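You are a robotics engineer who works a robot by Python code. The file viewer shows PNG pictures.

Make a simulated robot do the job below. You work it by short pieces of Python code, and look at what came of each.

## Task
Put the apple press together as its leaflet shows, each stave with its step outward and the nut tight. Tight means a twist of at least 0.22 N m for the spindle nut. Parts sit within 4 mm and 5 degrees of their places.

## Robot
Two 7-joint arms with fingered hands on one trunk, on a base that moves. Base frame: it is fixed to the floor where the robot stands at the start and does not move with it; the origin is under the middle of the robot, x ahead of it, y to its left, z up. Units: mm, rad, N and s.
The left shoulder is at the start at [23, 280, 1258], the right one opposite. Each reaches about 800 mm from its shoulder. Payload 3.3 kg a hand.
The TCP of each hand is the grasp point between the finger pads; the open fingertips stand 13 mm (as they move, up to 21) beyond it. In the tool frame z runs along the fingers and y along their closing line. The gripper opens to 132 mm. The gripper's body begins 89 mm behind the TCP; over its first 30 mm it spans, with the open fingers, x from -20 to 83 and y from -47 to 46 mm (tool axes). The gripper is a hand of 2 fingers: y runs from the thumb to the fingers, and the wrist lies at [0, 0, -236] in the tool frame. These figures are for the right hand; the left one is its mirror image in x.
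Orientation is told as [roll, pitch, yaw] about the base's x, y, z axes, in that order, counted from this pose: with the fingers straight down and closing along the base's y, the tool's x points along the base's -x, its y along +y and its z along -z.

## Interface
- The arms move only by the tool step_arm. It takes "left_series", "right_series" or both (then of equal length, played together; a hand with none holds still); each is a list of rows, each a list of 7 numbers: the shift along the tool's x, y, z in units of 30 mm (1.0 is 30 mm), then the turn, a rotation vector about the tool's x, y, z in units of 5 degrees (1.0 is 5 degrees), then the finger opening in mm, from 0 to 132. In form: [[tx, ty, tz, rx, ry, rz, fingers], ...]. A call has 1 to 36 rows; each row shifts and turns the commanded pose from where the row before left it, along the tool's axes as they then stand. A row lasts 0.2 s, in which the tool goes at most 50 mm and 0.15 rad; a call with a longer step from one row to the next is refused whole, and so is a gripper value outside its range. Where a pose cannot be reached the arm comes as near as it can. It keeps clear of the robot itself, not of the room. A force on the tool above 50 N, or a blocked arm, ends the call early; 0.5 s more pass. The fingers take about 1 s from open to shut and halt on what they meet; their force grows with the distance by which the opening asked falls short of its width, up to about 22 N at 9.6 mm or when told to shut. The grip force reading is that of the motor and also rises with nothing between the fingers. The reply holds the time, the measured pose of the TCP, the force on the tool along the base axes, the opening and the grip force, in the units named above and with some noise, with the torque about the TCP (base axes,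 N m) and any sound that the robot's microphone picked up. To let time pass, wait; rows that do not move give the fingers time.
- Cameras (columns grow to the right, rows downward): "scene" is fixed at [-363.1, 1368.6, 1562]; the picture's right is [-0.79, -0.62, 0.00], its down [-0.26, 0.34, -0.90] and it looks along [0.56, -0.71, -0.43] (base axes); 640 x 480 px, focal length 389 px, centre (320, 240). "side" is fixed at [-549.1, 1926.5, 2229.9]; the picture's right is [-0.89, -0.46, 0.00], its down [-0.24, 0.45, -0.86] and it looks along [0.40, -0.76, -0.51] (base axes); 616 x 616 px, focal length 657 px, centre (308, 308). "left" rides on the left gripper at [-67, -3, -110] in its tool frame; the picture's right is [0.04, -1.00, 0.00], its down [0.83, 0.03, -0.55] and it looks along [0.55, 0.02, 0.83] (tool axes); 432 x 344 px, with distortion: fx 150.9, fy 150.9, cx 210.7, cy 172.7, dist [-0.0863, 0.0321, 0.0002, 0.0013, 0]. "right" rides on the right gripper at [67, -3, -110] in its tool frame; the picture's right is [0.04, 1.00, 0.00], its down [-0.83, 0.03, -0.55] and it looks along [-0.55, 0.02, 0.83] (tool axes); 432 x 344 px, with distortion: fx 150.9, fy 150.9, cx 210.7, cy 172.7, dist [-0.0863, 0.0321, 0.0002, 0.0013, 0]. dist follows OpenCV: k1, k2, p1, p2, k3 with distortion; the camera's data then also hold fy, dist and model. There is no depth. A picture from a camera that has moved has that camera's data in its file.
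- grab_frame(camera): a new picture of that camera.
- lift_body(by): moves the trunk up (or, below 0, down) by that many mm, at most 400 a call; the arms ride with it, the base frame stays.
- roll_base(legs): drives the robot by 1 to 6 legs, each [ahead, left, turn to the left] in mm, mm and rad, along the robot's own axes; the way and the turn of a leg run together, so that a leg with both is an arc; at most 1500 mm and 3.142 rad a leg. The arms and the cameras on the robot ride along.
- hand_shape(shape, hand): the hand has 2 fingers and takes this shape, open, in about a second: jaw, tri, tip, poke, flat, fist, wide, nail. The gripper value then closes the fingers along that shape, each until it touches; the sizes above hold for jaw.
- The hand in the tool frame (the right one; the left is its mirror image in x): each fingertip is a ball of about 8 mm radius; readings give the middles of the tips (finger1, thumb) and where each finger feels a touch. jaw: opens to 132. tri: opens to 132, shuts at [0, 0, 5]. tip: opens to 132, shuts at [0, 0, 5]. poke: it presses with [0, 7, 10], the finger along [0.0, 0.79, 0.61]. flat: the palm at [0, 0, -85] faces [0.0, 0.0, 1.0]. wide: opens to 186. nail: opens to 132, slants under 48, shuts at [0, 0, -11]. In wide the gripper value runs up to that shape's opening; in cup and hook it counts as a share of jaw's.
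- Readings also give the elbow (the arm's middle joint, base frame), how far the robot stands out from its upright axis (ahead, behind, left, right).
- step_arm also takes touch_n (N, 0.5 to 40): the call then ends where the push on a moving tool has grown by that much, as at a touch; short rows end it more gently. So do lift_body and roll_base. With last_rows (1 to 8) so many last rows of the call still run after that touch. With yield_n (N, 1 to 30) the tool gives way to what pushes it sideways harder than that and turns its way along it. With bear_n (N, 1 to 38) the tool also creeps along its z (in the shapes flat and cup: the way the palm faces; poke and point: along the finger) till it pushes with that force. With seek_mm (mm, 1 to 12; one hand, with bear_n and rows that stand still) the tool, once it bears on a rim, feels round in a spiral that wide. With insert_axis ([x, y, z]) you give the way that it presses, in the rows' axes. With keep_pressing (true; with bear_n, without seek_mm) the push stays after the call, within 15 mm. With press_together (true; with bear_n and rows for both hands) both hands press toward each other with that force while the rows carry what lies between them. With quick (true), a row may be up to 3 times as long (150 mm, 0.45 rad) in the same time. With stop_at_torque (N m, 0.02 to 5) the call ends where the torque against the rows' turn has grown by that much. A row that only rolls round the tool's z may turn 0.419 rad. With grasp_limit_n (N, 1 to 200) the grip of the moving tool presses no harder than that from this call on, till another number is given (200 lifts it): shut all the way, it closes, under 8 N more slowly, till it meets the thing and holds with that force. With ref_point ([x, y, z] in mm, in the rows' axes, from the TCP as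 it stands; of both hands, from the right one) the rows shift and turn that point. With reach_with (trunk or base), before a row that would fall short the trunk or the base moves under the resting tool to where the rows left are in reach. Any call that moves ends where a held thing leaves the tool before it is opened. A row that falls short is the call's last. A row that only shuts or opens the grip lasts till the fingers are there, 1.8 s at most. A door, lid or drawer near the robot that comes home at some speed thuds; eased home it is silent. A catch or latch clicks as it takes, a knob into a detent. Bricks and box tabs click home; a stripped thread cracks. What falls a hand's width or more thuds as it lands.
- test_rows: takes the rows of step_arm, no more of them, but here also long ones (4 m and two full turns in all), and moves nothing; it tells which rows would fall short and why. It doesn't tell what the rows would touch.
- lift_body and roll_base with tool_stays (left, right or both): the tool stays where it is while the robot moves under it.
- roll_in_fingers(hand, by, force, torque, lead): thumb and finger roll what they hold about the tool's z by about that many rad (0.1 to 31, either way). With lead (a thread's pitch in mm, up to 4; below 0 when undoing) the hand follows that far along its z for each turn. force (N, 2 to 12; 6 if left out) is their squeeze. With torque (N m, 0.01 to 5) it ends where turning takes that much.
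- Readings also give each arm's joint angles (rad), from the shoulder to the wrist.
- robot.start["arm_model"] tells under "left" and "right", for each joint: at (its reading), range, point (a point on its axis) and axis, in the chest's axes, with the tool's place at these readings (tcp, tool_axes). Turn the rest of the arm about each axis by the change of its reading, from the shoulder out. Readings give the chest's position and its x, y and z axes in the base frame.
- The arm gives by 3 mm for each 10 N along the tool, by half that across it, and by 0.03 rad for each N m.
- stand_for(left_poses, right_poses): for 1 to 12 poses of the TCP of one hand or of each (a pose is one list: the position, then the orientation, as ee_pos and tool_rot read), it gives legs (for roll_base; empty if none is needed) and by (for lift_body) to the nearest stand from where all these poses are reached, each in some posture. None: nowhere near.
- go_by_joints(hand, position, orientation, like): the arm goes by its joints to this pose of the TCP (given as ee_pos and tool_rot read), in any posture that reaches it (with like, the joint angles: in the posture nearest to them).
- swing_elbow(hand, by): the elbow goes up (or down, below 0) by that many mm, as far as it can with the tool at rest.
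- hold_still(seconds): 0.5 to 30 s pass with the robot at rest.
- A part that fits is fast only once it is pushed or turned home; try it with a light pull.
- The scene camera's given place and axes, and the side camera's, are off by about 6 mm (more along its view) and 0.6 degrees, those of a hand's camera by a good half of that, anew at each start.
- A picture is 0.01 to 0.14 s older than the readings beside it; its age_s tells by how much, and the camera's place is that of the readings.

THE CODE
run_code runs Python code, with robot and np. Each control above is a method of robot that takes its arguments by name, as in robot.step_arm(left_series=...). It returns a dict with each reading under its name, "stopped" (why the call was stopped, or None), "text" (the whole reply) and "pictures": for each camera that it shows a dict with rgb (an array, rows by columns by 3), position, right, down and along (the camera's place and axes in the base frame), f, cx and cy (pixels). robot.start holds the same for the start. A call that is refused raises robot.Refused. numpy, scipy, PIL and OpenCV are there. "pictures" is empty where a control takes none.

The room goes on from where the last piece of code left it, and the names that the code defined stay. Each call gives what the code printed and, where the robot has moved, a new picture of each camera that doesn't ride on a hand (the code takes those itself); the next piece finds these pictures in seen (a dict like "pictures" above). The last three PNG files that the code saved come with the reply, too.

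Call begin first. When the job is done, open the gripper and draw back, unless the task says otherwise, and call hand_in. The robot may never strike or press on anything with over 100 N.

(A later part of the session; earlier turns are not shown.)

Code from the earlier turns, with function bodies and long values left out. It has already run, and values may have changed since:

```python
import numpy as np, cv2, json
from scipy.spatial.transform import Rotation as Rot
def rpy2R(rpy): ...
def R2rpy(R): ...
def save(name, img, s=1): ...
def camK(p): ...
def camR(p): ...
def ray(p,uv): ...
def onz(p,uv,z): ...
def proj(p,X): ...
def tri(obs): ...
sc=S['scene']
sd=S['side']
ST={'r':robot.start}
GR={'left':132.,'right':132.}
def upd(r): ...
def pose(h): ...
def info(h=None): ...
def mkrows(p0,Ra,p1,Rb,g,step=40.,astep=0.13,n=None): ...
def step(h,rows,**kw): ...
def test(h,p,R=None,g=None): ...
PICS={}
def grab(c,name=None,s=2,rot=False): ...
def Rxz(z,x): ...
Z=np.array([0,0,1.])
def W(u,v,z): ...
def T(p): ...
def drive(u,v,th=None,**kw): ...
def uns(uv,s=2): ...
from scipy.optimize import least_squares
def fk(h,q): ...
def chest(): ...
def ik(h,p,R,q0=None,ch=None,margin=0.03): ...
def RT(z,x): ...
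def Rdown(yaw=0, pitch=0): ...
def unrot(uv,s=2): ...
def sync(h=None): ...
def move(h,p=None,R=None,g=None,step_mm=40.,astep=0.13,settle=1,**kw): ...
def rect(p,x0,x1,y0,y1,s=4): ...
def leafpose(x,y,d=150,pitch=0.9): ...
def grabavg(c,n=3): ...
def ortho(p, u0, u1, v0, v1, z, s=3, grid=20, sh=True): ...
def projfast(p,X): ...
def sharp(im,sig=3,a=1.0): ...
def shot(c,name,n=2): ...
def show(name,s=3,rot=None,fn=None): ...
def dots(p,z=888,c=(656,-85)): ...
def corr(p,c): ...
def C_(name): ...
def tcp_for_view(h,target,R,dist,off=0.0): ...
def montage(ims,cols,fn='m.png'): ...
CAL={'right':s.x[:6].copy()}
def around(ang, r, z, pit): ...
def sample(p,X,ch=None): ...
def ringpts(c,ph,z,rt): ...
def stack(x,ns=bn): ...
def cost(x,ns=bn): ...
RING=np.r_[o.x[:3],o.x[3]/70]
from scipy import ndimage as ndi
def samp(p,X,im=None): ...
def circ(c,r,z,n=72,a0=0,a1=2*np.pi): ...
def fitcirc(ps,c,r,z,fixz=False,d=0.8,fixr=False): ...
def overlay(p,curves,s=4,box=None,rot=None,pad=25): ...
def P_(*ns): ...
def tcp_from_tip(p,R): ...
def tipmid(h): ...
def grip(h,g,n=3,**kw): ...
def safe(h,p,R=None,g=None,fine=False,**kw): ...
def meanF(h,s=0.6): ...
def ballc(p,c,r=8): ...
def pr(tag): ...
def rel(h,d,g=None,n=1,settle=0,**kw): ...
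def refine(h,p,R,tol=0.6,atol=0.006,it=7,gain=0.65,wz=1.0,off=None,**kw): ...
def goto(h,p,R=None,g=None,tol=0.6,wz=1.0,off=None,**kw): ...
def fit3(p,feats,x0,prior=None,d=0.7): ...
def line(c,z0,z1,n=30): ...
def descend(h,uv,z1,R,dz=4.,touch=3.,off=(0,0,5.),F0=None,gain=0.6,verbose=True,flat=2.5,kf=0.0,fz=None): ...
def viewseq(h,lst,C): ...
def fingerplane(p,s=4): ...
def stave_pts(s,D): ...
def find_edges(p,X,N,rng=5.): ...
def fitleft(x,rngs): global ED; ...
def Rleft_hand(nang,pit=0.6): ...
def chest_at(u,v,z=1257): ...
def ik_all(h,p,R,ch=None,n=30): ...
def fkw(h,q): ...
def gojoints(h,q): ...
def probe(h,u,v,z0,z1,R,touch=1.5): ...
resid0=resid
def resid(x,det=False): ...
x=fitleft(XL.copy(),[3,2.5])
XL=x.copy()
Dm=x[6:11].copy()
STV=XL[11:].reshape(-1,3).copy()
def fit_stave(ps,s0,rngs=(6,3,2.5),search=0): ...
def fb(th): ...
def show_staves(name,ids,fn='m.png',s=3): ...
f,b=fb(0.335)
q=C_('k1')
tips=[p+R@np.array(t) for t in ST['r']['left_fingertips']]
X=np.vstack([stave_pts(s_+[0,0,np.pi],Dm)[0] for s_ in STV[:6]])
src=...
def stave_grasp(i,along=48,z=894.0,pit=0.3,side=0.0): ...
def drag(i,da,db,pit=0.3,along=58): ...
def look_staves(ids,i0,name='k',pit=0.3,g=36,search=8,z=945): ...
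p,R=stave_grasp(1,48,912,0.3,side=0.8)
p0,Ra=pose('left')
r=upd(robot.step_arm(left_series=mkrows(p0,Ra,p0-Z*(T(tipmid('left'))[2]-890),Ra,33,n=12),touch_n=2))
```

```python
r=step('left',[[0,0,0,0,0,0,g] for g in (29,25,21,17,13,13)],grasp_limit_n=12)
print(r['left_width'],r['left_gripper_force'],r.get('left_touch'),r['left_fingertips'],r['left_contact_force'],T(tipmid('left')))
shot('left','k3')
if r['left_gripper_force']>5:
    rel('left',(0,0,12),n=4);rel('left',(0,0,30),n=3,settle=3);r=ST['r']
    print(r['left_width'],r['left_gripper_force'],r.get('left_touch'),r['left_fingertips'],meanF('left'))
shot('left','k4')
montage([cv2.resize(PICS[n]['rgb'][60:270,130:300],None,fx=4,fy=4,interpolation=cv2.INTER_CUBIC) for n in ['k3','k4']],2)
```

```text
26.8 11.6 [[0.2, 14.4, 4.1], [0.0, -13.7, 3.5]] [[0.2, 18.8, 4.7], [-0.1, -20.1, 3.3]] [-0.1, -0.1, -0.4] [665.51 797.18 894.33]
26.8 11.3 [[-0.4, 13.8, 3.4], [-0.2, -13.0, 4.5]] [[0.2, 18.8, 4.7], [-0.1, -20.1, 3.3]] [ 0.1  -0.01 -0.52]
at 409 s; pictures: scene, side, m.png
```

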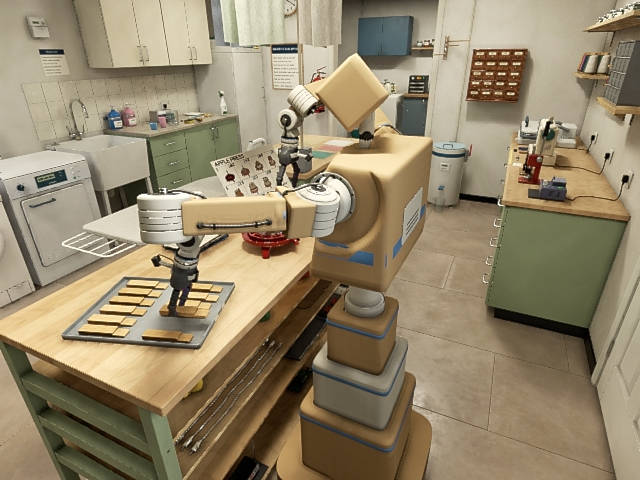

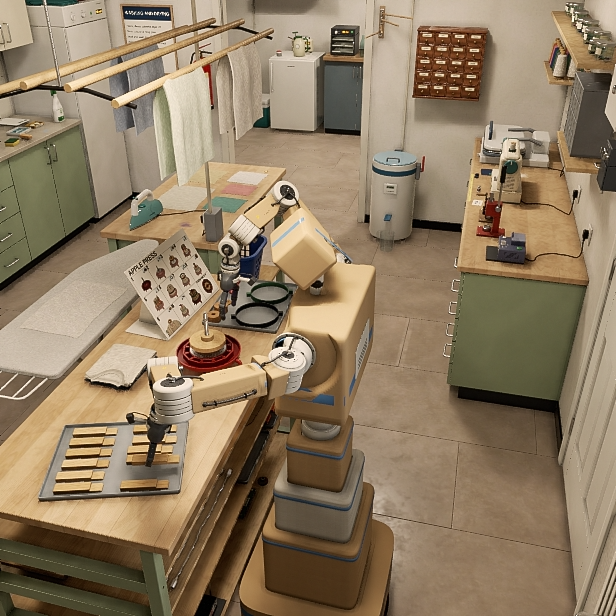

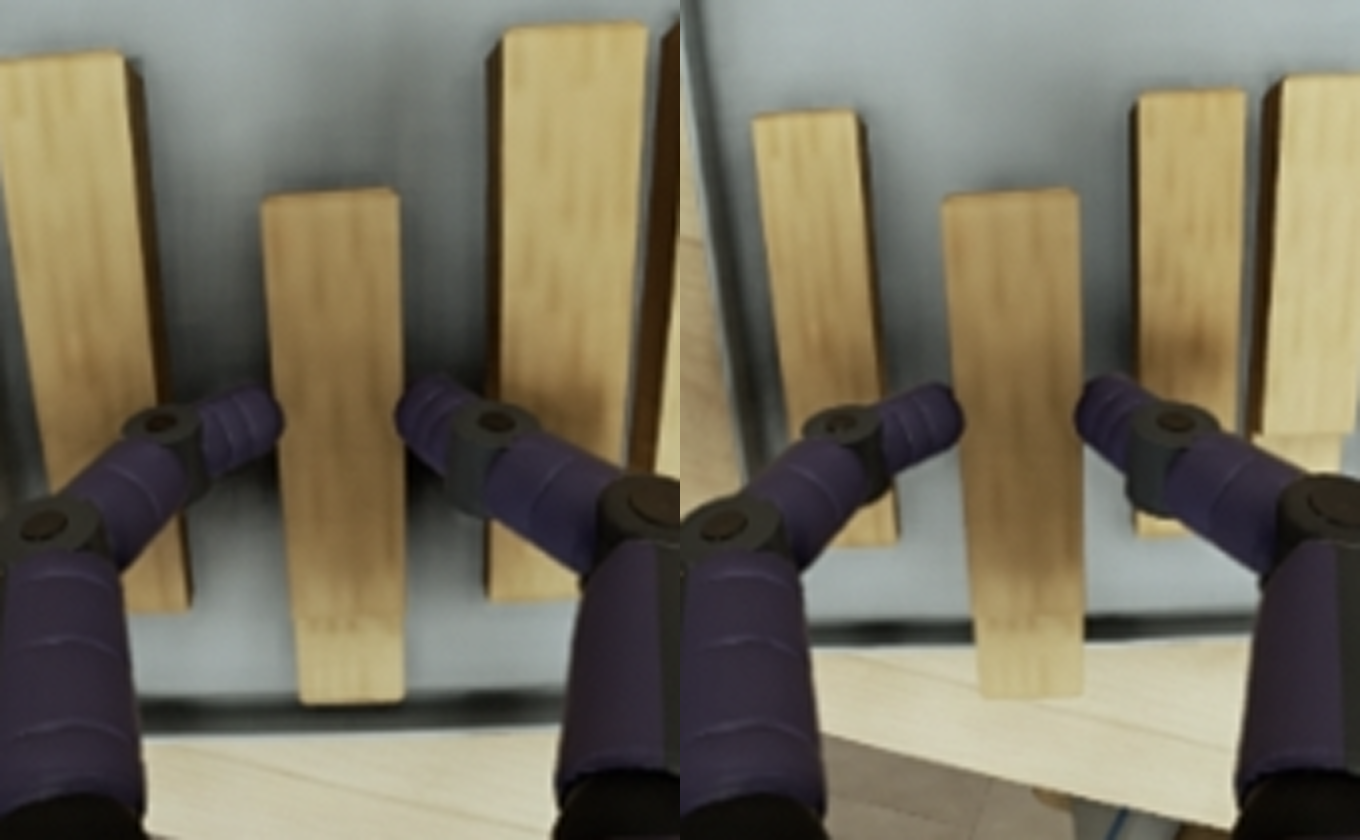

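```python
src=r'''
def Rleft_hand(nang,pit=0.3):
    n=W(np.cos(nang),np.sin(nang),0)
    return Rxz(-np.sin(pit)*Z-np.cos(pit)*n,np.cos(pit)*Z-np.sin(pit)*n)
def stave_frame_on_tray(i):
    u,v,th=STV[i];a=-W(np.cos(th),np.sin(th),0);n=Z
    return W(u,v,890.5),np.array([np.cross(n,a),n,a]).T   # columns: width, step normal, foot->top
def to_tool(tool,o,Rs): return tool[1].T@(o-tool[0]),tool[1].T@Rs
def to_world(tool,ol,Rl): return tool[0]+tool[1]@ol,tool[1]@Rl
def stave_edges(o,Rs,n=14):
    w=14.;prof=[(-6,0),(6,0),(6,97),(0,99),(0,124),(-3,130),(-6,130),(-6,0)];out=[]
    for sx in (-w,w):
        for (y0,z0),(y1,z1) in zip(prof[:-1],prof[1:]):
            k=max(2,int(np.hypot(y1-y0,z1-z0)/5));out+=[(sx,y0+(y1-y0)*t,z0+(z1-z0)*t) for t in np.linspace(0,1,k)]
    for y,z in prof[:-1]: out+=[(x,y,z) for x in np.linspace(-w,w,6)]
    return o+np.array(out)@Rs.T
'''
open('lib15.py','w').write(src); exec(src)
INL=to_tool(PICS['k3']['tool'],*stave_frame_on_tray(1));print(INL)
for na in (1.57,1.75,2.0):
  for hp in [(600,440),(630,450)]:
    q,e=ik('left',W(*hp,1000),Rleft_hand(na),q0=[1.5,0.7,-1.74,2.2,-0.5,-0.5,0.1]);q2,e2=ik('right',W(*hp,1073),Rdown(na-np.pi/2));print(na,hp,q,round(e,1),q2,round(e2,1))
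safe('left',W(660,740,1010),Rdown(0.335,0.3))
print(test('left',W(615,440,1000),Rleft_hand(1.75)))
info()
```

```text
(array([-44.81,  -0.94,  23.02]), array([[-0.  , -0.3 ,  0.95],
       [-1.  ,  0.  , -0.  ],
       [-0.  , -0.95, -0.3 ]]))
1.57 (600, 440) [ 1.23  0.75 -1.78  1.9  -0.11  0.29 -0.53] 0.0 [ 2.21 -0.22 -1.92  1.47 -1.12  0.66  1.73] 0.0
1.57 (630, 450) [ 1.26  0.73 -1.78  1.78 -0.12  0.39 -0.51] 0.0 [ 2.21 -0.31 -2.04  1.27 -1.09  0.76  1.62] 0.0
1.75 (600, 440) [ 1.16  0.8  -1.78  2.05 -0.01  0.02 -0.53] 0.0 [ 2.23 -0.23 -1.95  1.48 -1.09  0.67  1.57] 0.0
1.75 (630, 450) [ 1.19  0.79 -1.77  1.94 -0.03  0.12 -0.49] 0.0 [ 2.23 -0.31 -2.07  1.29 -1.04  0.78  1.47] 0.0
2.0 (600, 440) [ 1.01  0.8  -1.77  2.22  0.17 -0.36 -0.63] 0.0 [ 2.26 -0.23 -1.98  1.49 -1.03  0.69  1.35] 0.0
2.0 (630, 450) [ 1.08  0.8  -1.77  2.13  0.13 -0.27 -0.54] 0.0 [ 2.25 -0.32 -2.1   1.31 -0.97  0.8   1.26] 0.0
every row is in reach
left fingertips at the last pose, as now bent (base frame): [[490.0, 551.0, 997.0], [526.0, 566.0, 997.0]]
left pos [486.8, 862.7, 1012.3] rot [0.004, -0.306, 0.551] F [0.8, 0.1, -0.3] M [-0.03, -0.01, -0.01] w 26.8 gf 11.5 q [2.093, 0.696, -2.054, 2.147, -1.297, -0.058, -1.41]
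right pos [544.9, 402.1, 1131.5] rot [-0.004, -0.104, 0.205] F [-0.2, -0.3, 0.3] M [-0.03, 0.01, 0.0] w 73.9 gf 0.0 q [2.407, 0.326, -1.943, 1.941, -1.208, 0.583, 1.602]
t 410.6 base [159.6, 482.0, 0.213] chest [166.3, 486.4, 1258.6] stopped None
at 411 s; pictures: scene, side
```

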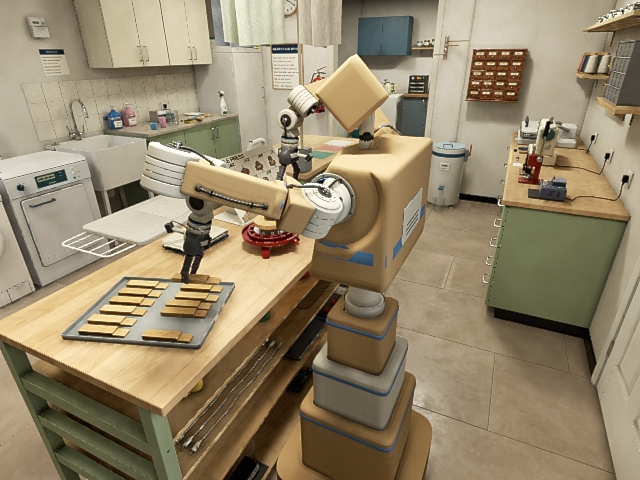

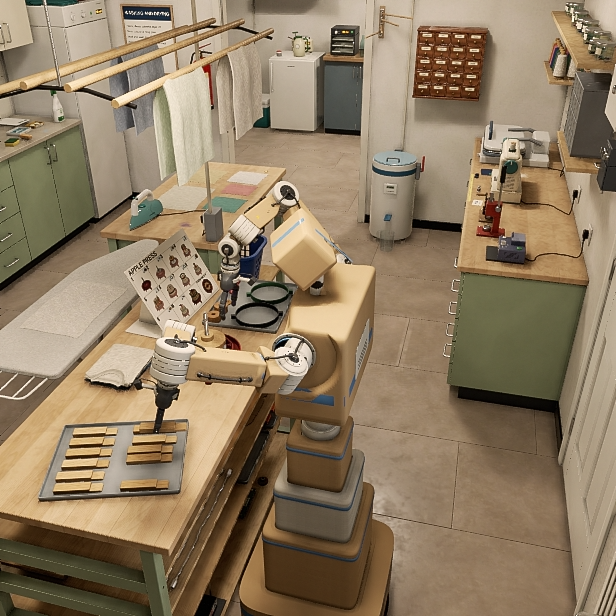

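```python
NA=1.7;HP=np.array([610.,435.])
def left_present(foot_z=952):
    n=W(np.cos(NA),np.sin(NA),0);Rs=np.array([np.cross(n,Z),n,Z]).T;o=W(HP[0],HP[1],foot_z)
    R=Rs@INL[1].T;return o-R@INL[0],R
p,R=left_present()
safe('left',p,R,astep=0.1,fine=True)
o,Rs=to_world(pose('left'),*INL);print(T(o),T(Rs[:,2]),T(Rs[:,1]))
RR=Rdown(NA-np.pi/2)
gp=o+Rs@np.array([0,-3,115.])
safe('right',tcp_from_tip(W(600,330,1130),RR),RR,g=28)
safe('right',tcp_from_tip(gp+Z*38,RR),RR,g=28,fine=True)
shot('right','h1');shot('left','h1l')
E=stave_edges(*to_world(pose('left'),*INL))
montage([overlay(C_('h1'),[E],6,pad=35),overlay(C_('h1l'),[E],4,pad=35)],2)
print(test('right',tcp_from_tip(gp,RR),RR));info()
```

```text
[610.34 435.35 952.45] [-0. -0.  1.] [-0.13  0.99  0.  ]
every row is in reach
right fingertips at the last pose, as now bent (base frame): [[496.0, 573.0, 1068.0], [511.0, 531.0, 1068.0]]
left pos [500.2, 562.8, 1001.3] rot [-0.013, 1.265, 1.901] F [0.1, 0.6, -0.4] M [-0.03, -0.03, -0.02] w 26.8 gf 11.9 q [1.136, 0.798, -1.665, 2.012, -0.136, 0.091, -0.525]
right pos [504.2, 552.8, 1109.7] rot [-0.003, 0.0, 0.349] F [-0.3, -0.2, 0.3] M [-0.01, 0.0, -0.01] w 28.1 gf 0.1 q [2.313, -0.194, -1.922, 1.431, -1.164, 0.77, 1.522]
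t 424.3 base [159.6, 482.0, 0.213] chest [166.9, 486.8, 1255.8] stopped None
at 424 s; pictures: scene, side, m.png
```

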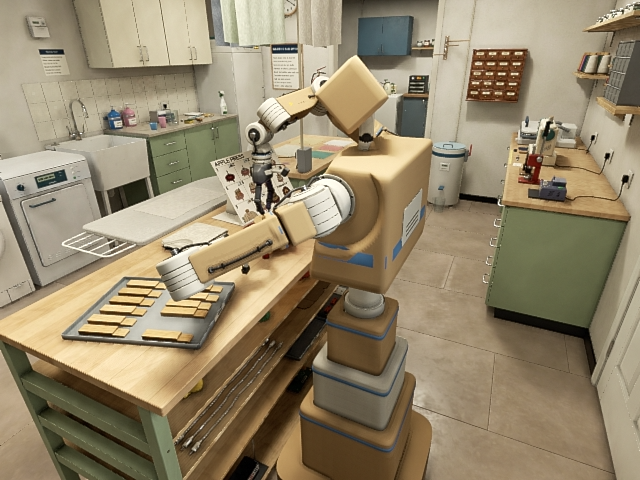

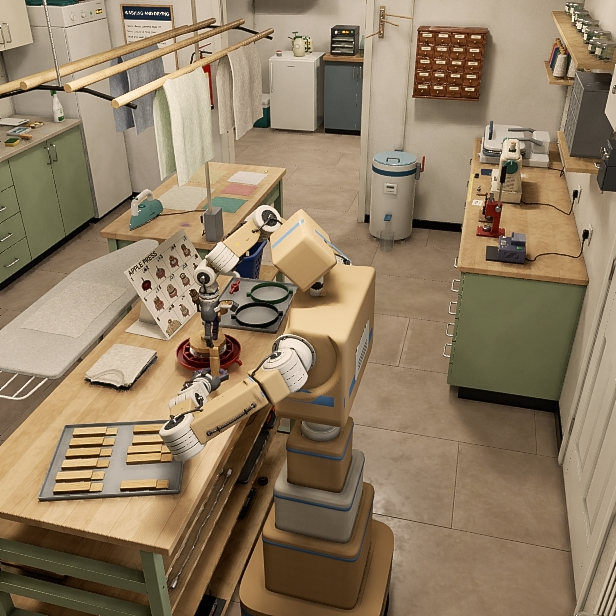

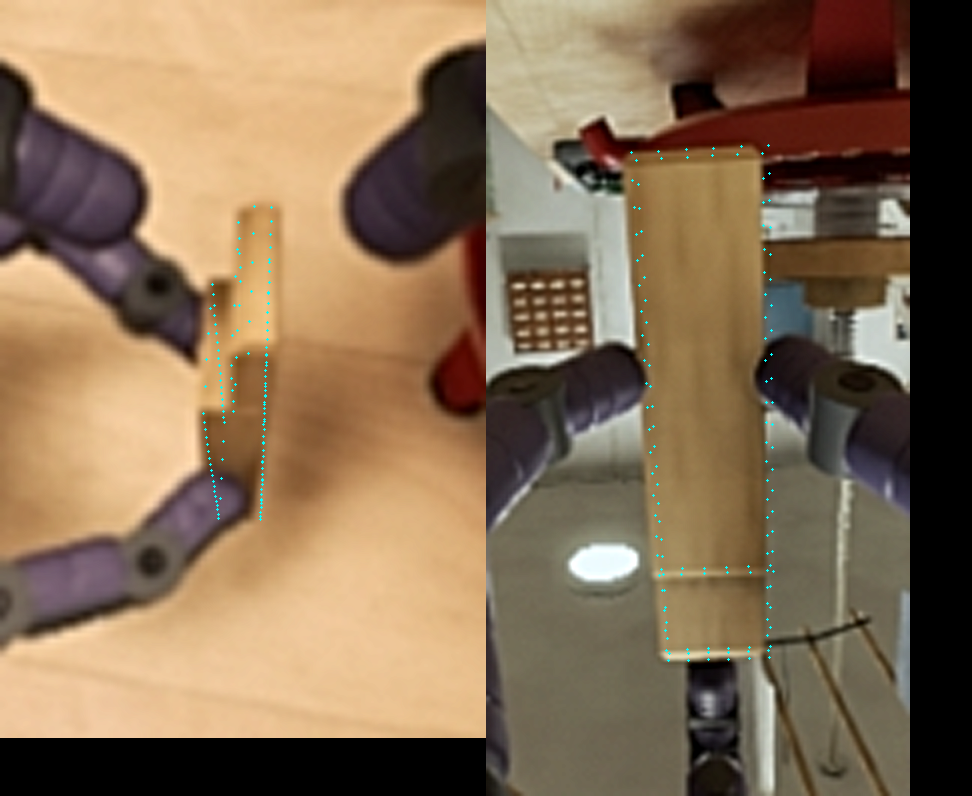

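```python
o,Rs=to_world(pose('left'),*INL)
gp=o+Rs@np.array([0,-3.5,115.])
goto('right',tcp_from_tip(gp,RR),RR,step_mm=12,tol=0.7);print(T(tipmid('right')),T(gp))
shot('right','h2')
r=step('right',[[0,0,0,0,0,0,g] for g in (22,16,12,8,4,0,0,0)],grasp_limit_n=16)
print(r['right_width'],r['right_gripper_force'],r.get('right_touch'),r['right_fingertips'],r['right_contact_force'],r['left_contact_force'],r['left_elbow'])
shot('right','h3');shot('left','h3l')
if r['right_gripper_force']>8 and r['right_width']>1.5:
    step('left',[[0,0,0,0,0,0,g] for g in (24,28,33,40,50,50)])
    p,R=pose('left');n=W(np.cos(NA),np.sin(NA),0)
    move('left',p+n*45,R,step_mm=15,settle=3)
    shot('right','h4');shot('left','h4l');r=ST['r']
    print(r['right_width'],r['right_gripper_force'],r.get('right_touch'),r['right_fingertips'])
    INR=to_tool(PICS['h3']['tool'],*to_world(PICS['h3l']['tool'],*INL));print(INR)
    E=stave_edges(*to_world(pose('right'),*INR))
    montage([overlay(C_('h4'),[E],7,pad=25),overlay(C_('h4l'),[E],5,pad=25)],2)
```

```text
[ 611.23  430.41 1066.1 ] [ 611.38  430.68 1066.63]
9.9 15.6 [[0.3, 2.5, 2.8], [-0.3, -4.9, 2.4]] [[0.6, 8.5, 3.6], [-0.5, -10.4, 2.5]] [0.9, 0.4, -0.2] [-0.6, -1.0, -0.9] [281.3, 989.3, 1153.8]
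9.7 15.9 [[-0.1, 3.0, 2.8], [0.3, -5.5, 2.5]] [[0.6, 8.5, 3.6], [-0.5, -10.4, 2.5]]
(array([ -0.55,   3.62, 119.56]), array([[-1.,  0.,  0.],
       [ 0.,  1., -0.],
       [-0., -0., -1.]]))
at 435 s; pictures: scene, side, m.png
```

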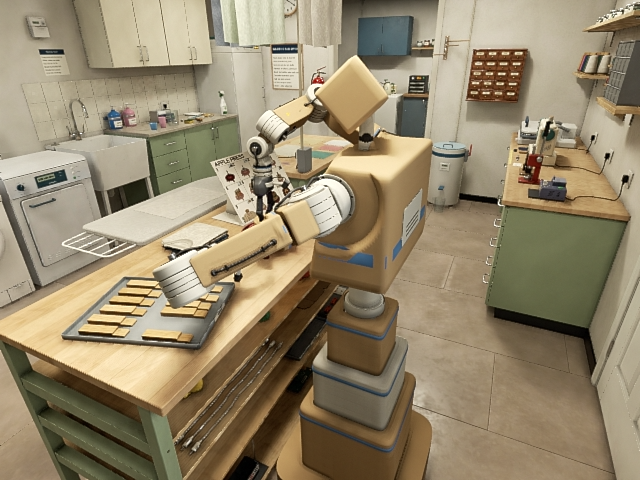

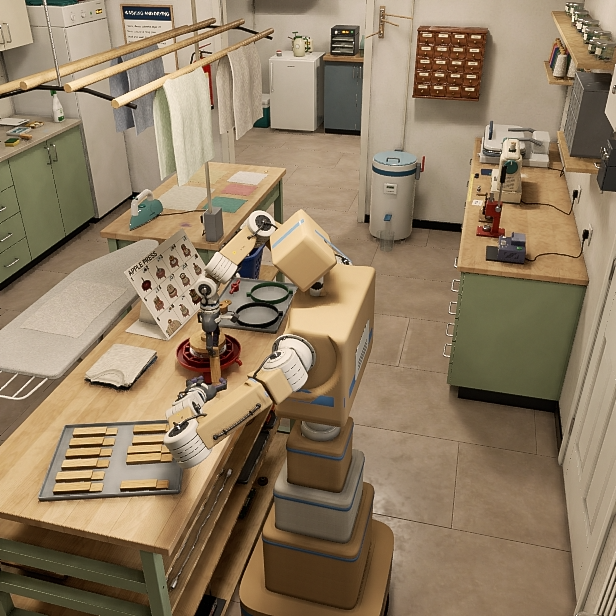

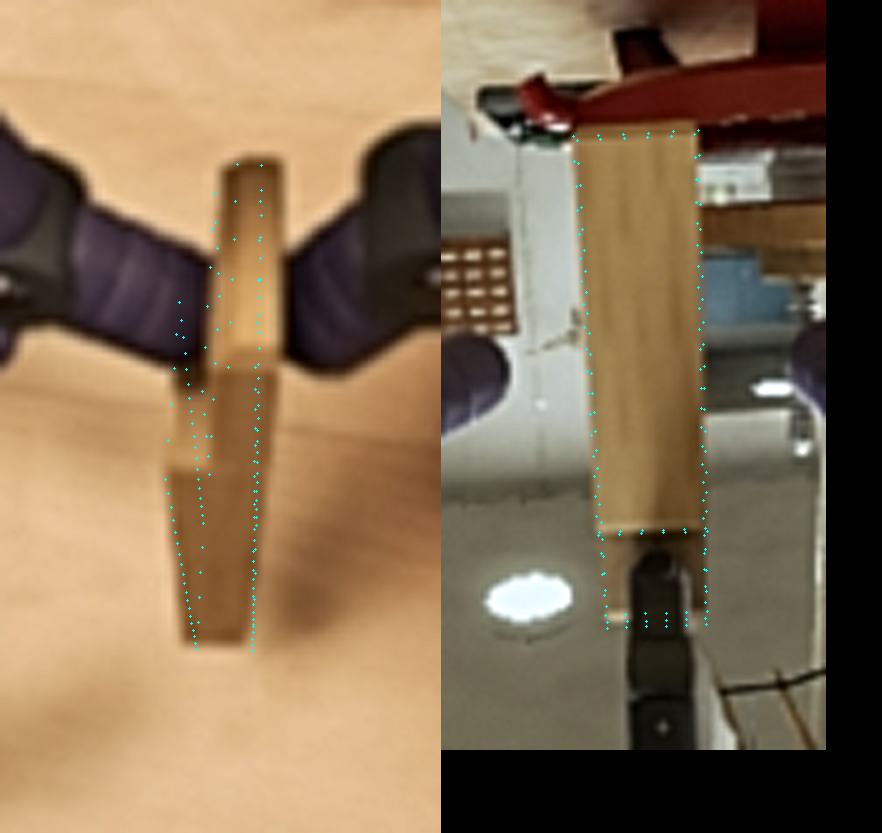

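```python
src=r'''
SD=dict(w=14.0,T=13.0,t=8.0,L1=97.,L=130.)
def stave_segs(which,SD,sx=-1):
    """segments in the stave frame (x width, y step normal, z foot->top); sx: side that faces the right camera"""
    w=SD['w'];yi=-SD['T']/2;yo=SD['T']/2;yt=yi+SD['t'];L1=SD['L1'];L=SD['L']
    if which=='right':
        x=sx*w
        return [((x,yi,5),(x,yi,L1-3),10),((x,yo,5),(x,yo,L1-5),10),((x,yi+3,2),(x,yo-3,2),5),((x,yi,L1+4),(x,yi,L-7),3),((x*0.8,yi,L-1),(x*0.5,yi,L-1),2)]
    return [((-w,yo,6),(-w,yo,L1-6),12),((w,yo,6),(w,yo,L1-6),12),((-w+4,yo,L1),(w-4,yo,L1),4)]
def seg_pts(segs):
    P=[];Tn=[]
    for a,b,n in segs:
        a=np.array(a,float);b=np.array(b,float)
        for t in np.linspace(0,1,n): P.append(a+(b-a)*t);Tn.append((b-a)/np.linalg.norm(b-a))
    return np.array(P),np.array(Tn)
def img_edges(p,X,Tn,rng):
    im=np.sqrt(p['rgb'].astype(np.float32));a=projfast(p,X);t=projfast(p,X+Tn*0.5)-a;t/=np.linalg.norm(t,axis=1,keepdims=True);n=np.c_[t[:,1],-t[:,0]]
    ts=np.arange(-rng-1,rng+1.01,0.2);Q=a[:,None,:]+ts[None,:,None]*n[:,None,:]
    S=np.stack([ndi.map_coordinates(im[...,k],[Q[...,1].ravel(),Q[...,0].ravel()],order=3,mode='nearest').reshape(Q.shape[:2]) for k in range(3)],-1)
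    G=np.linalg.norm(ndi.gaussian_filter1d(S,1.5,axis=1,order=1),axis=2)*5
    k=np.argmax(G[:,5:-5],1)+5;i=np.arange(len(X))
    den=G[i,k-1]-2*G[i,k]+G[i,k+1];tt=ts[k]+0.2*np.clip(0.5*(G[i,k-1]-G[i,k+1])/np.where(abs(den)>1e-9,den,-1),-1,1)
    ok=(G[i,k]>0.45)&(k>5)&(k<len(ts)-6)
    return a+tt[:,None]*n,n,ok
def fit_held(views,IN,SD,free=(),sx=-1,rngs=(3.5,2,1.5),sig=(1.5,2.5,1.0,0.03,0.03,0.015)):
    """views: list of (picture, which, tool pose of the right hand). Turns about the pinch point."""
    piv=np.array([0,0,4.]);sig=np.array(sig)
    def unpack(x):
        Rm=Rot.from_rotvec(x[3:6]).as_matrix();D=dict(SD)
        for k,v in zip(free,x[6:]): D[k]=SD[k]+v
        return (piv+Rm@(IN[0]-piv)+x[:3],Rm@IN[1]),D
    def world(x,which,tool):
        I,D=unpack(x);o,Rs=to_world(tool,*I);P,Tn=seg_pts(stave_segs(which,D,sx));return o+P@Rs.T,Tn@Rs.T
    x=np.zeros(6+len(free))
    for rng in rngs:
        E=[img_edges(p,*world(x,wh,tl),rng) for p,wh,tl in views]
        fun=lambda y:np.concatenate([((projfast(p,world(y,wh,tl)[0])-e)*n).sum(1)[ok] for (p,wh,tl),(e,n,ok) in zip(views,E)]+[0.4*y[:6]/sig,0.2*y[6:]])
        o=least_squares(fun,x,loss='soft_l1',f_scale=0.4,x_scale=np.r_[sig,np.ones(len(free))]);x=o.x
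    I,D=unpack(x);res=o.fun[:-len(x)]
    return I,D,(int((abs(res)<0.6).sum()),len(res)),[world(x,wh,tl)[0] for p,wh,tl in views]
'''
open('lib16.py','w').write(src); exec(src)
tl=pose('right')
vs=[(C_('h4'),'right',PICS['h4']['tool']),(C_('h4l'),'left',PICS['h4']['tool'])]
for v_,fr in [(vs,('T','w')),(vs[:1],('T',)),(vs[:1],())]:
    I,D,n,Xs=fit_held(v_,INR,SD,free=fr);print(I[0],np.round(I[1][:,2]*1000),np.round(I[1][:,1]*1000),D,n)
I,D,n,Xs=fit_held(vs,INR,SD,free=('T','w'))
montage([overlay(C_('h4'),[Xs[0]],9,pad=15),overlay(C_('h4l'),[Xs[1]],6,pad=25)],2)
```

```text
[ -0.64   5.95 120.05] [   7.  -35. -999.] [  3. 999. -35.] {'w': np.float64(13.735437078952643), 'T': np.float64(13.578980105082652), 't': 8.0, 'L1': 97.0, 'L': 130.0} (58, 58)
[ -1.09   5.84 119.24] [   5.  -34. -999.] [ -1. 999. -34.] {'w': 14.0, 'T': np.float64(13.694148026021592), 't': 8.0, 'L1': 97.0, 'L': 130.0} (30, 30)
[ -1.05   5.86 119.04] [  27.  -35. -999.] [  1. 999. -35.] {'w': 14.0, 'T': 13.0, 't': 8.0, 'L1': 97.0, 'L': 130.0} (29, 30)
at 435 s; pictures: m.png
```

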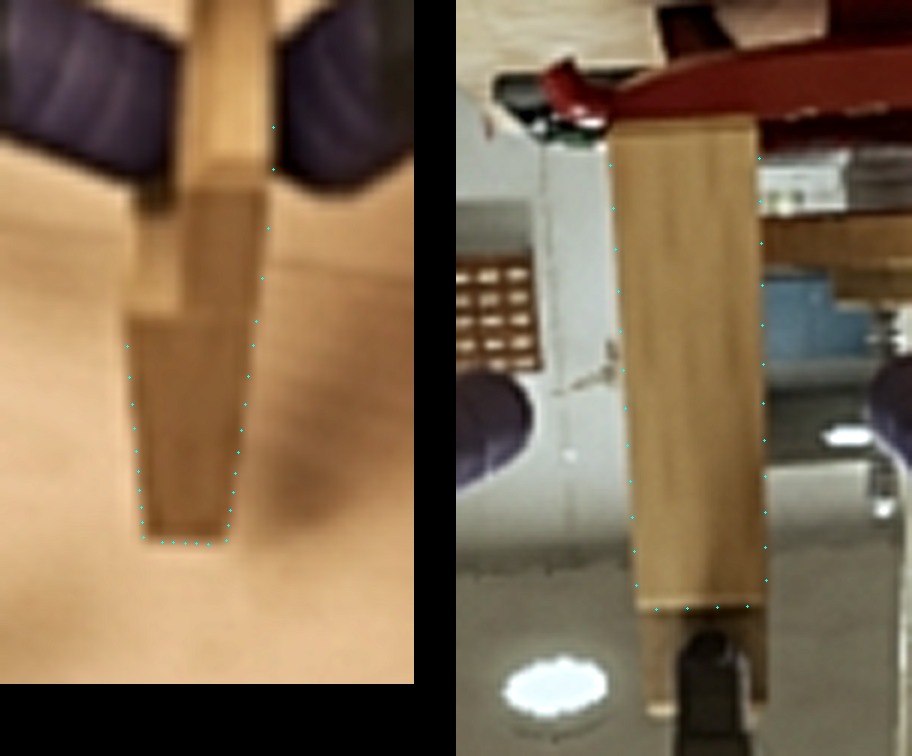

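```python
SD['T']=13.6;SD['w']=13.85
INR,_,n,_=fit_held(vs,INR,SD);print(INR,n)
src=r'''
def pocket_frame(k,r=73.3,z=956.,ang=None):
    a=RING[3]+k*np.pi/6 if ang is None else ang;n=W(np.cos(a),np.sin(a),0)
    return W(RING[0],RING[1],z)+n*r,np.array([np.cross(n,Z),n,Z]).T
def hand_for(o,Rs,IN):
    R=Rs@IN[1].T;return o-R@IN[0],R
def path_rows(h,poses,g=None,step=30.,astep=0.12):
    p0,Ra=pose(h);rows=[];g=GR[h] if g is None else g
    for p,R in poses:
        rows+=mkrows(p0,Ra,p,R,g,step,astep);p0,Ra=p,R
    return rows
def test_path(h,poses):
    rows=path_rows(h,poses,step=45.,astep=0.145)
    if len(rows)>36: rows=path_rows(h,poses,step=90.,astep=0.3)
    return robot.test_rows(**{h+'_series':rows})['text']
def run_path(h,poses,check=True,settle=2,**kw):
    if check:
        t=test_path(h,poses)
        if not t.startswith('every'): raise RuntimeError(t[:600])
    r=step(h,path_rows(h,poses,**kw)+[[0,0,0,0,0,0,GR[h]]]*settle)
    if r['stopped']: raise RuntimeError(r['stopped'])
    return r
'''
open('lib17.py','w').write(src); exec(src)
safe('left',W(660,700,1030),Rdown(0.335,0.3),g=36)
path=[hand_for(*pocket_frame(3.6,150,975),INR)]+[hand_for(*pocket_frame(k,r,972),INR) for k,r in [(3,100),(2,88),(1,84),(0,82)]]+[hand_for(*pocket_frame(0,73.3,958),INR)]
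print(test_path('right',path))
q=np.array(ST['r']['right_joint angles'])
for p,R in path: q,e=ik('right',p,R,q0=q);print(T(p),q,round(e,1))
```

```text
(array([ -0.66,   5.91, 120.03]), array([[-1.  ,  0.  ,  0.01],
       [ 0.  ,  1.  , -0.03],
       [-0.01, -0.03, -1.  ]])) (58, 58)
right hand would fall short: row 1, 2 (row 1: the arm would meet the robot's body; short by 10.0 mm and 0.0 rad; another posture of the arm reaches the last pose; with reach_with the robot looks for a place from which the rows are in reach)
right fingertips at the last pose, as now bent (base frame): [[721.0, 411.0, 1075.0], [702.0, 411.0, 1076.0]]
[ 691.45  407.31 1095.16] [ 2.26 -0.36 -2.35  1.04 -0.98  1.04  1.3 ] 0.0
[ 729.35  357.34 1092.16] [ 2.18 -0.31 -2.49  0.9  -1.02  1.1   1.41] 0.0
[ 767.81  326.69 1092.16] [ 2.08 -0.28 -2.54  0.72 -1.15  1.12  1.7 ] 15.3
[ 789.72  288.76 1092.16] [ 2.05 -0.2  -2.54  0.69 -1.18  1.09  2.1 ] 23.7
[ 791.51  246.68 1092.16] [ 2.04 -0.11 -2.54  0.68 -1.23  1.07  2.5 ] 19.2
[ 782.93  248.15 1078.16] [ 2.02 -0.12 -2.54  0.68 -1.23  1.07  2.51] 11.0
at 438 s; pictures: scene, side
```

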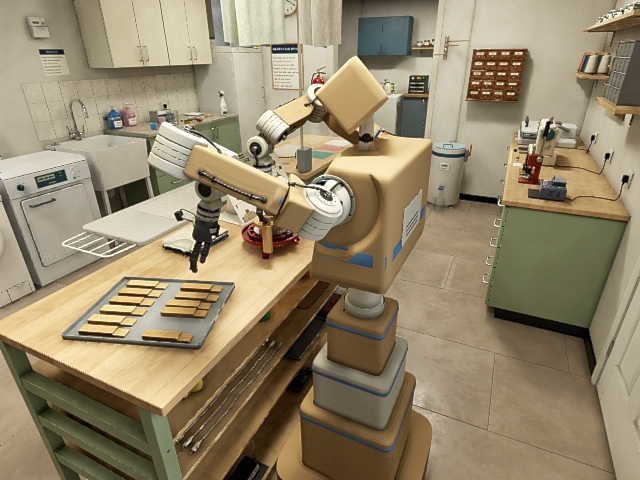

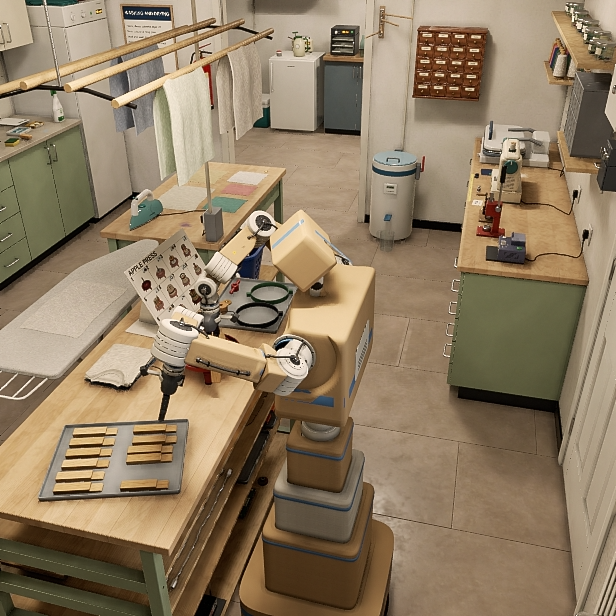

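```python
safe('right',W(600,390,1100))
drive(262,510)
path=[hand_for(*pocket_frame(4.2,130,975),INR)]+[hand_for(*pocket_frame(k,r,972),INR) for k,r in [(3,92),(2,86),(1,84),(0,82)]]+[hand_for(*pocket_frame(0,73.3,960),INR)]
print(test_path('right',path));info()
```

```text
base uv [259.52 517.97] 0.218 None
right hand would fall short: row 13, 14, 15, 16, 18, 19 (row 13: joint 3 at its end (1 is at the shoulder); short by 6.0 mm and 0.052 rad; the last pose is in reach with the trunk moved by 50.0 mm; with reach_with the robot looks for a place from which the rows are in reach)
right fingertips at the last pose, as now bent (base frame): [[718.0, 408.0, 1077.0], [699.0, 407.0, 1077.0]]
left pos [480.7, 902.7, 1031.1] rot [-0.002, -0.299, 0.548] F [0.7, 0.8, 0.6] M [0.0, 0.02, -0.02] w 34.3 gf 0.0 q [2.182, 0.559, -2.066, 2.138, -1.255, 0.047, -1.304]
right pos [490.6, 587.5, 1099.5] rot [-0.001, 0.001, 0.346] F [0.4, -0.2, -2.3] M [0.0, 0.01, 0.03] w 9.7 gf 16.1 q [2.297, -0.031, -1.89, 1.658, -1.154, 0.677, 1.587]
t 440.8 base [142.7, 561.5, 0.218] chest [152.4, 561.2, 1253.1] stopped None
at 441 s; pictures: scene, side
```

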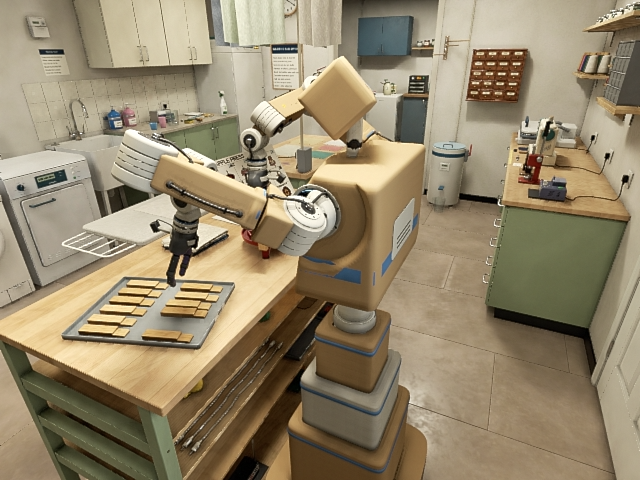

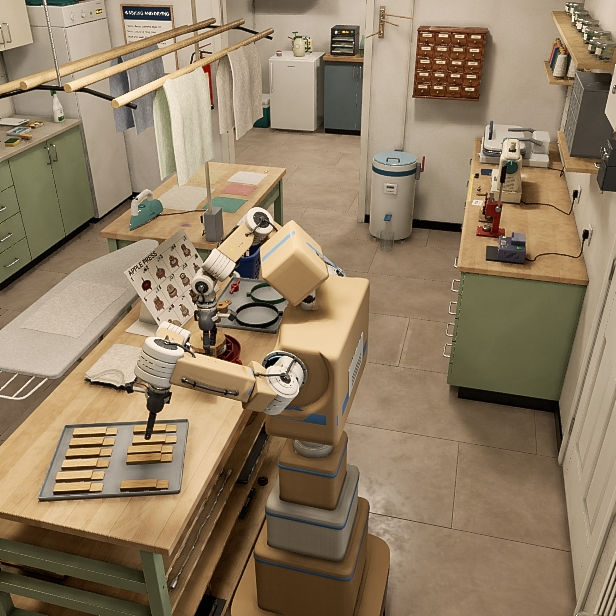

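```python
print(meanF('right'))
r=upd(robot.lift_body(by=60));info();print(r['left_elbow'],r['right_elbow'])
print(test_path('right',path))
for n_,c_ in [('green L',((163,180),(226,46))),('green R',((213,183),(283,45)))]:
    X,e=tri([(sd,c_[0]),(sc,c_[1])]);print(n_,T(X),e)
```

```text
[-0.05 -0.43  0.08]
left pos [481.4, 902.9, 1090.0] rot [0.001, -0.299, 0.548] F [-0.5, -1.1, 0.4] M [-0.02, -0.01, -0.01] w 34.3 gf 0.1 q [2.0, 0.613, -1.82, 2.114, -1.466, 0.002, -1.335]
right pos [489.4, 584.3, 1159.9] rot [0.001, 0.002, 0.346] F [-0.8, 0.4, 1.3] M [-0.01, -0.02, -0.01] w 9.7 gf 15.5 q [2.117, -0.017, -1.66, 1.58, -1.463, 0.538, 1.471]
t 442.7 base [142.8, 561.2, 0.217] chest [153.0, 558.4, 1313.0] stopped None
[304.8, 1026.4, 1414.9] [461.9, 373.8, 1462.9]
right hand would fall short: row 16 (row 16: joint 3 at its end (1 is at the shoulder); short by 7.0 mm and 0.07 rad; another posture of the arm reaches the last pose; with reach_with the robot looks for a place from which the rows are in reach)
right fingertips at the last pose, as now bent (base frame): [[720.0, 411.0, 1077.0], [701.0, 410.0, 1078.0]]
green L [ 752.12  369.31 1584.77] [1.4182506763593021, 1.418250676358947]
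green R [ 598.79  327.99 1582.18] [18.207632015851058, 18.207632015851246]
at 443 s; pictures: scene, side
```

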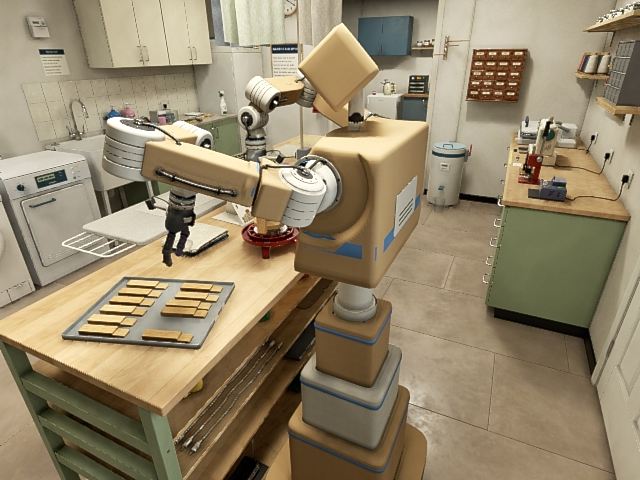

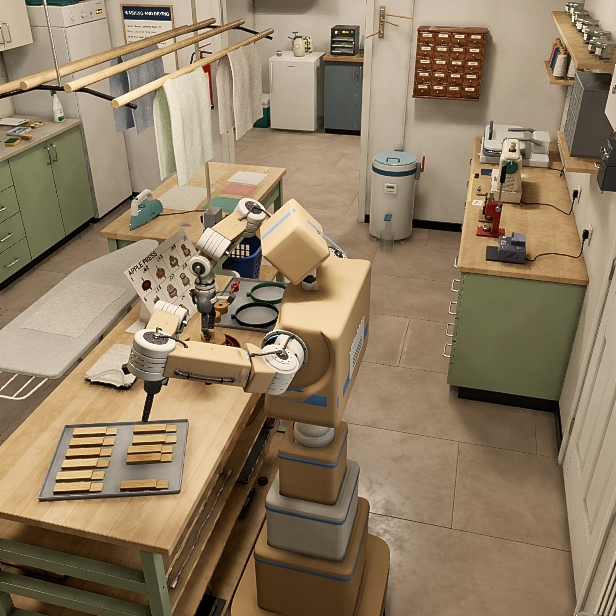

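```python
path=[hand_for(*pocket_frame(4.2,130,985),INR)]+[hand_for(*pocket_frame(k,r,970),INR) for k,r in [(3,92),(2,84),(1,80),(0.5,79),(0,77)]]
print(test_path('right',path))
run_path('right',path[:2],step=25);run_path('right',path[2:],step=8,astep=0.07,check=False)
info('right')
o,Rs=to_world(pose('right'),*INR);print(T(o),T(Rs[:,2]),T(pocket_frame(0,77,970)[0]))
shot('right','i1')
def pocket_outline(k,z=950.2):
    o,Rs=pocket_frame(k,z=z);P=[(x,y,0) for x in np.linspace(-14.5,14.5,10) for y in (-7.5,7.5)]+[(x,y,0) for x in (-14.5,14.5) for y in np.linspace(-7.5,7.5,6)]
    return o+np.array(P)@Rs.T
save('m.png',overlay(C_('i1'),[np.vstack([pocket_outline(k) for k in (11,0,1,2,3)]),stave_edges(o,Rs)],7,pad=30))
```

```text
right hand would fall short: row 17 (row 17: joint 3 at its end (1 is at the shoulder); short by 12.0 mm and 0.122 rad; another posture of the arm reaches the last pose; with reach_with the robot looks for a place from which the rows are in reach)
right fingertips at the last pose, as now bent (base frame): [[724.0, 411.0, 1087.0], [705.0, 410.0, 1088.0]]
right pos [701.2, 453.2, 1088.4] rot [-0.035, 0.015, -0.958] F [0.3, 0.1, -0.1] M [-0.02, 0.01, 0.03] w 9.7 gf 15.7 q [1.929, -0.051, -2.499, 0.698, -1.22, 0.958, 1.909]
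t 450.1 base [142.8, 561.2, 0.217] chest [152.0, 560.2, 1313.3] stopped None
[783.05 294.4  968.24] [ 0.   -0.01  1.  ] [788.32 247.46 970.  ]
at 450 s; pictures: scene, side, m.png
```

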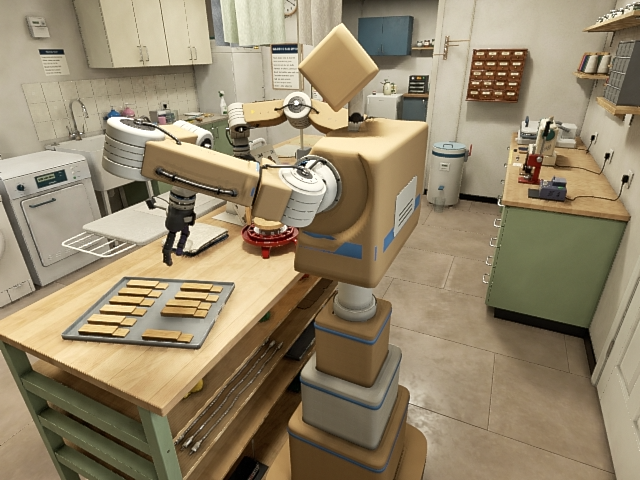

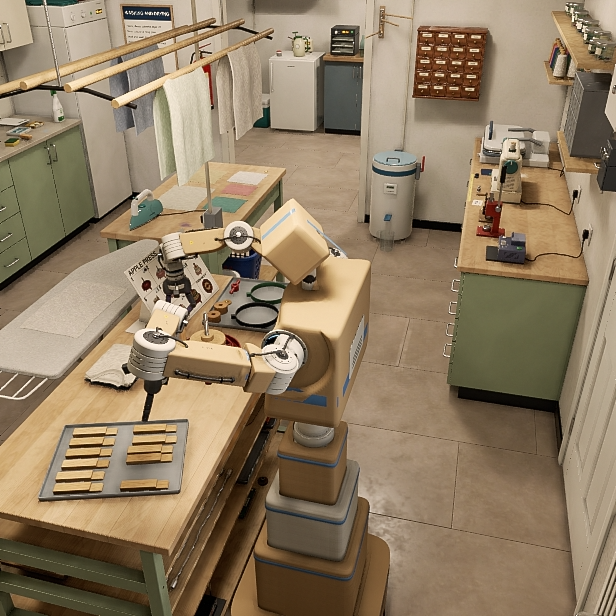

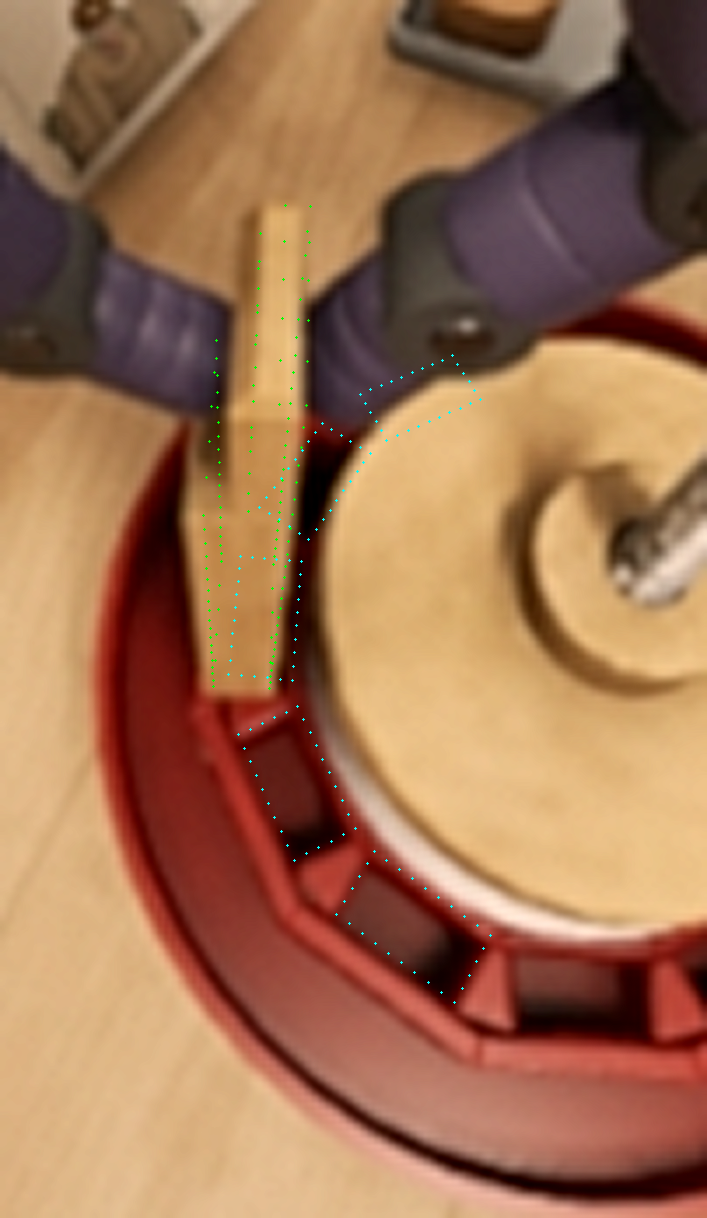

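```python
print(ST['r']['text'][-900:]);print(ST['r']['text'][:200])
I,D,n,Xs=fit_held([(C_('i1'),'right',PICS['i1']['tool'])],INR,SD);print(I,n)
montage([overlay(C_(n_),[stave_edges(*to_world(PICS[n_]['tool'],*INR))],8,box=[170,90,260,200]) for n_ in ['h4','i1']],2)
```

```text
.4]
right_ee_pos: [701.2, 453.2, 1088.4]
right_tool_rot: [-0.035, 0.015, -0.958]
right_contact_force: [0.3, 0.1, -0.1]
right_moment: [-0.02, 0.01, 0.03]
right_width: 9.7
right_gripper_force: 15.7
right_shape: jaw
right_fingertips: [[0.6, 8.5, 3.6], [-0.5, -10.4, 2.5]]
right_touch: [[-0.1, 3.3, 1.9], [0.1, -5.3, 2.9]]
right_joint angles: [1.929, -0.051, -2.499, 0.698, -1.22, 0.958, 1.909]
right_elbow: [490.7, 379.2, 1394.3]
right hand out of reach, approached as far as the arm can: row 16 (row 16: joint 3 at its end (1 is at the shoulder); short by 4.0 mm and 0.035 rad)
right joints allow a turn about the tool's z of: [1.222, -5.061]
trunk travel left (down, up): [-595.0, 166.0]
robot x, y, heading: [142.8, 561.2, 0.217]
stands out: [581.0, 298.0, 491.0, 339.0]
chest position: [152.0, 560.2, 1313.3]
chest axes: [[0.9772, 0.2121, -0.0097], [-0.2121, 0.9773, -0.0006], [0.0094, 0.0027, 1.0]]
time_s: 450.1
left_ee_pos: [481.3, 900.8, 1092.4]
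left_tool_rot: [0.0, -0.299, 0.547]
left_contact_force: [-0.7, -0.3, -0.7]
left_moment: [0.0, 0.02, -0.01]
left_width: 34.3
left_gripper_force: 0.0
le
(array([  2.44,   6.41, 119.13]), array([[-1.  ,  0.  ,  0.09],
       [ 0.  ,  1.  , -0.03],
       [-0.09, -0.03, -1.  ]])) (24, 30)
at 450 s; pictures: m.png
```

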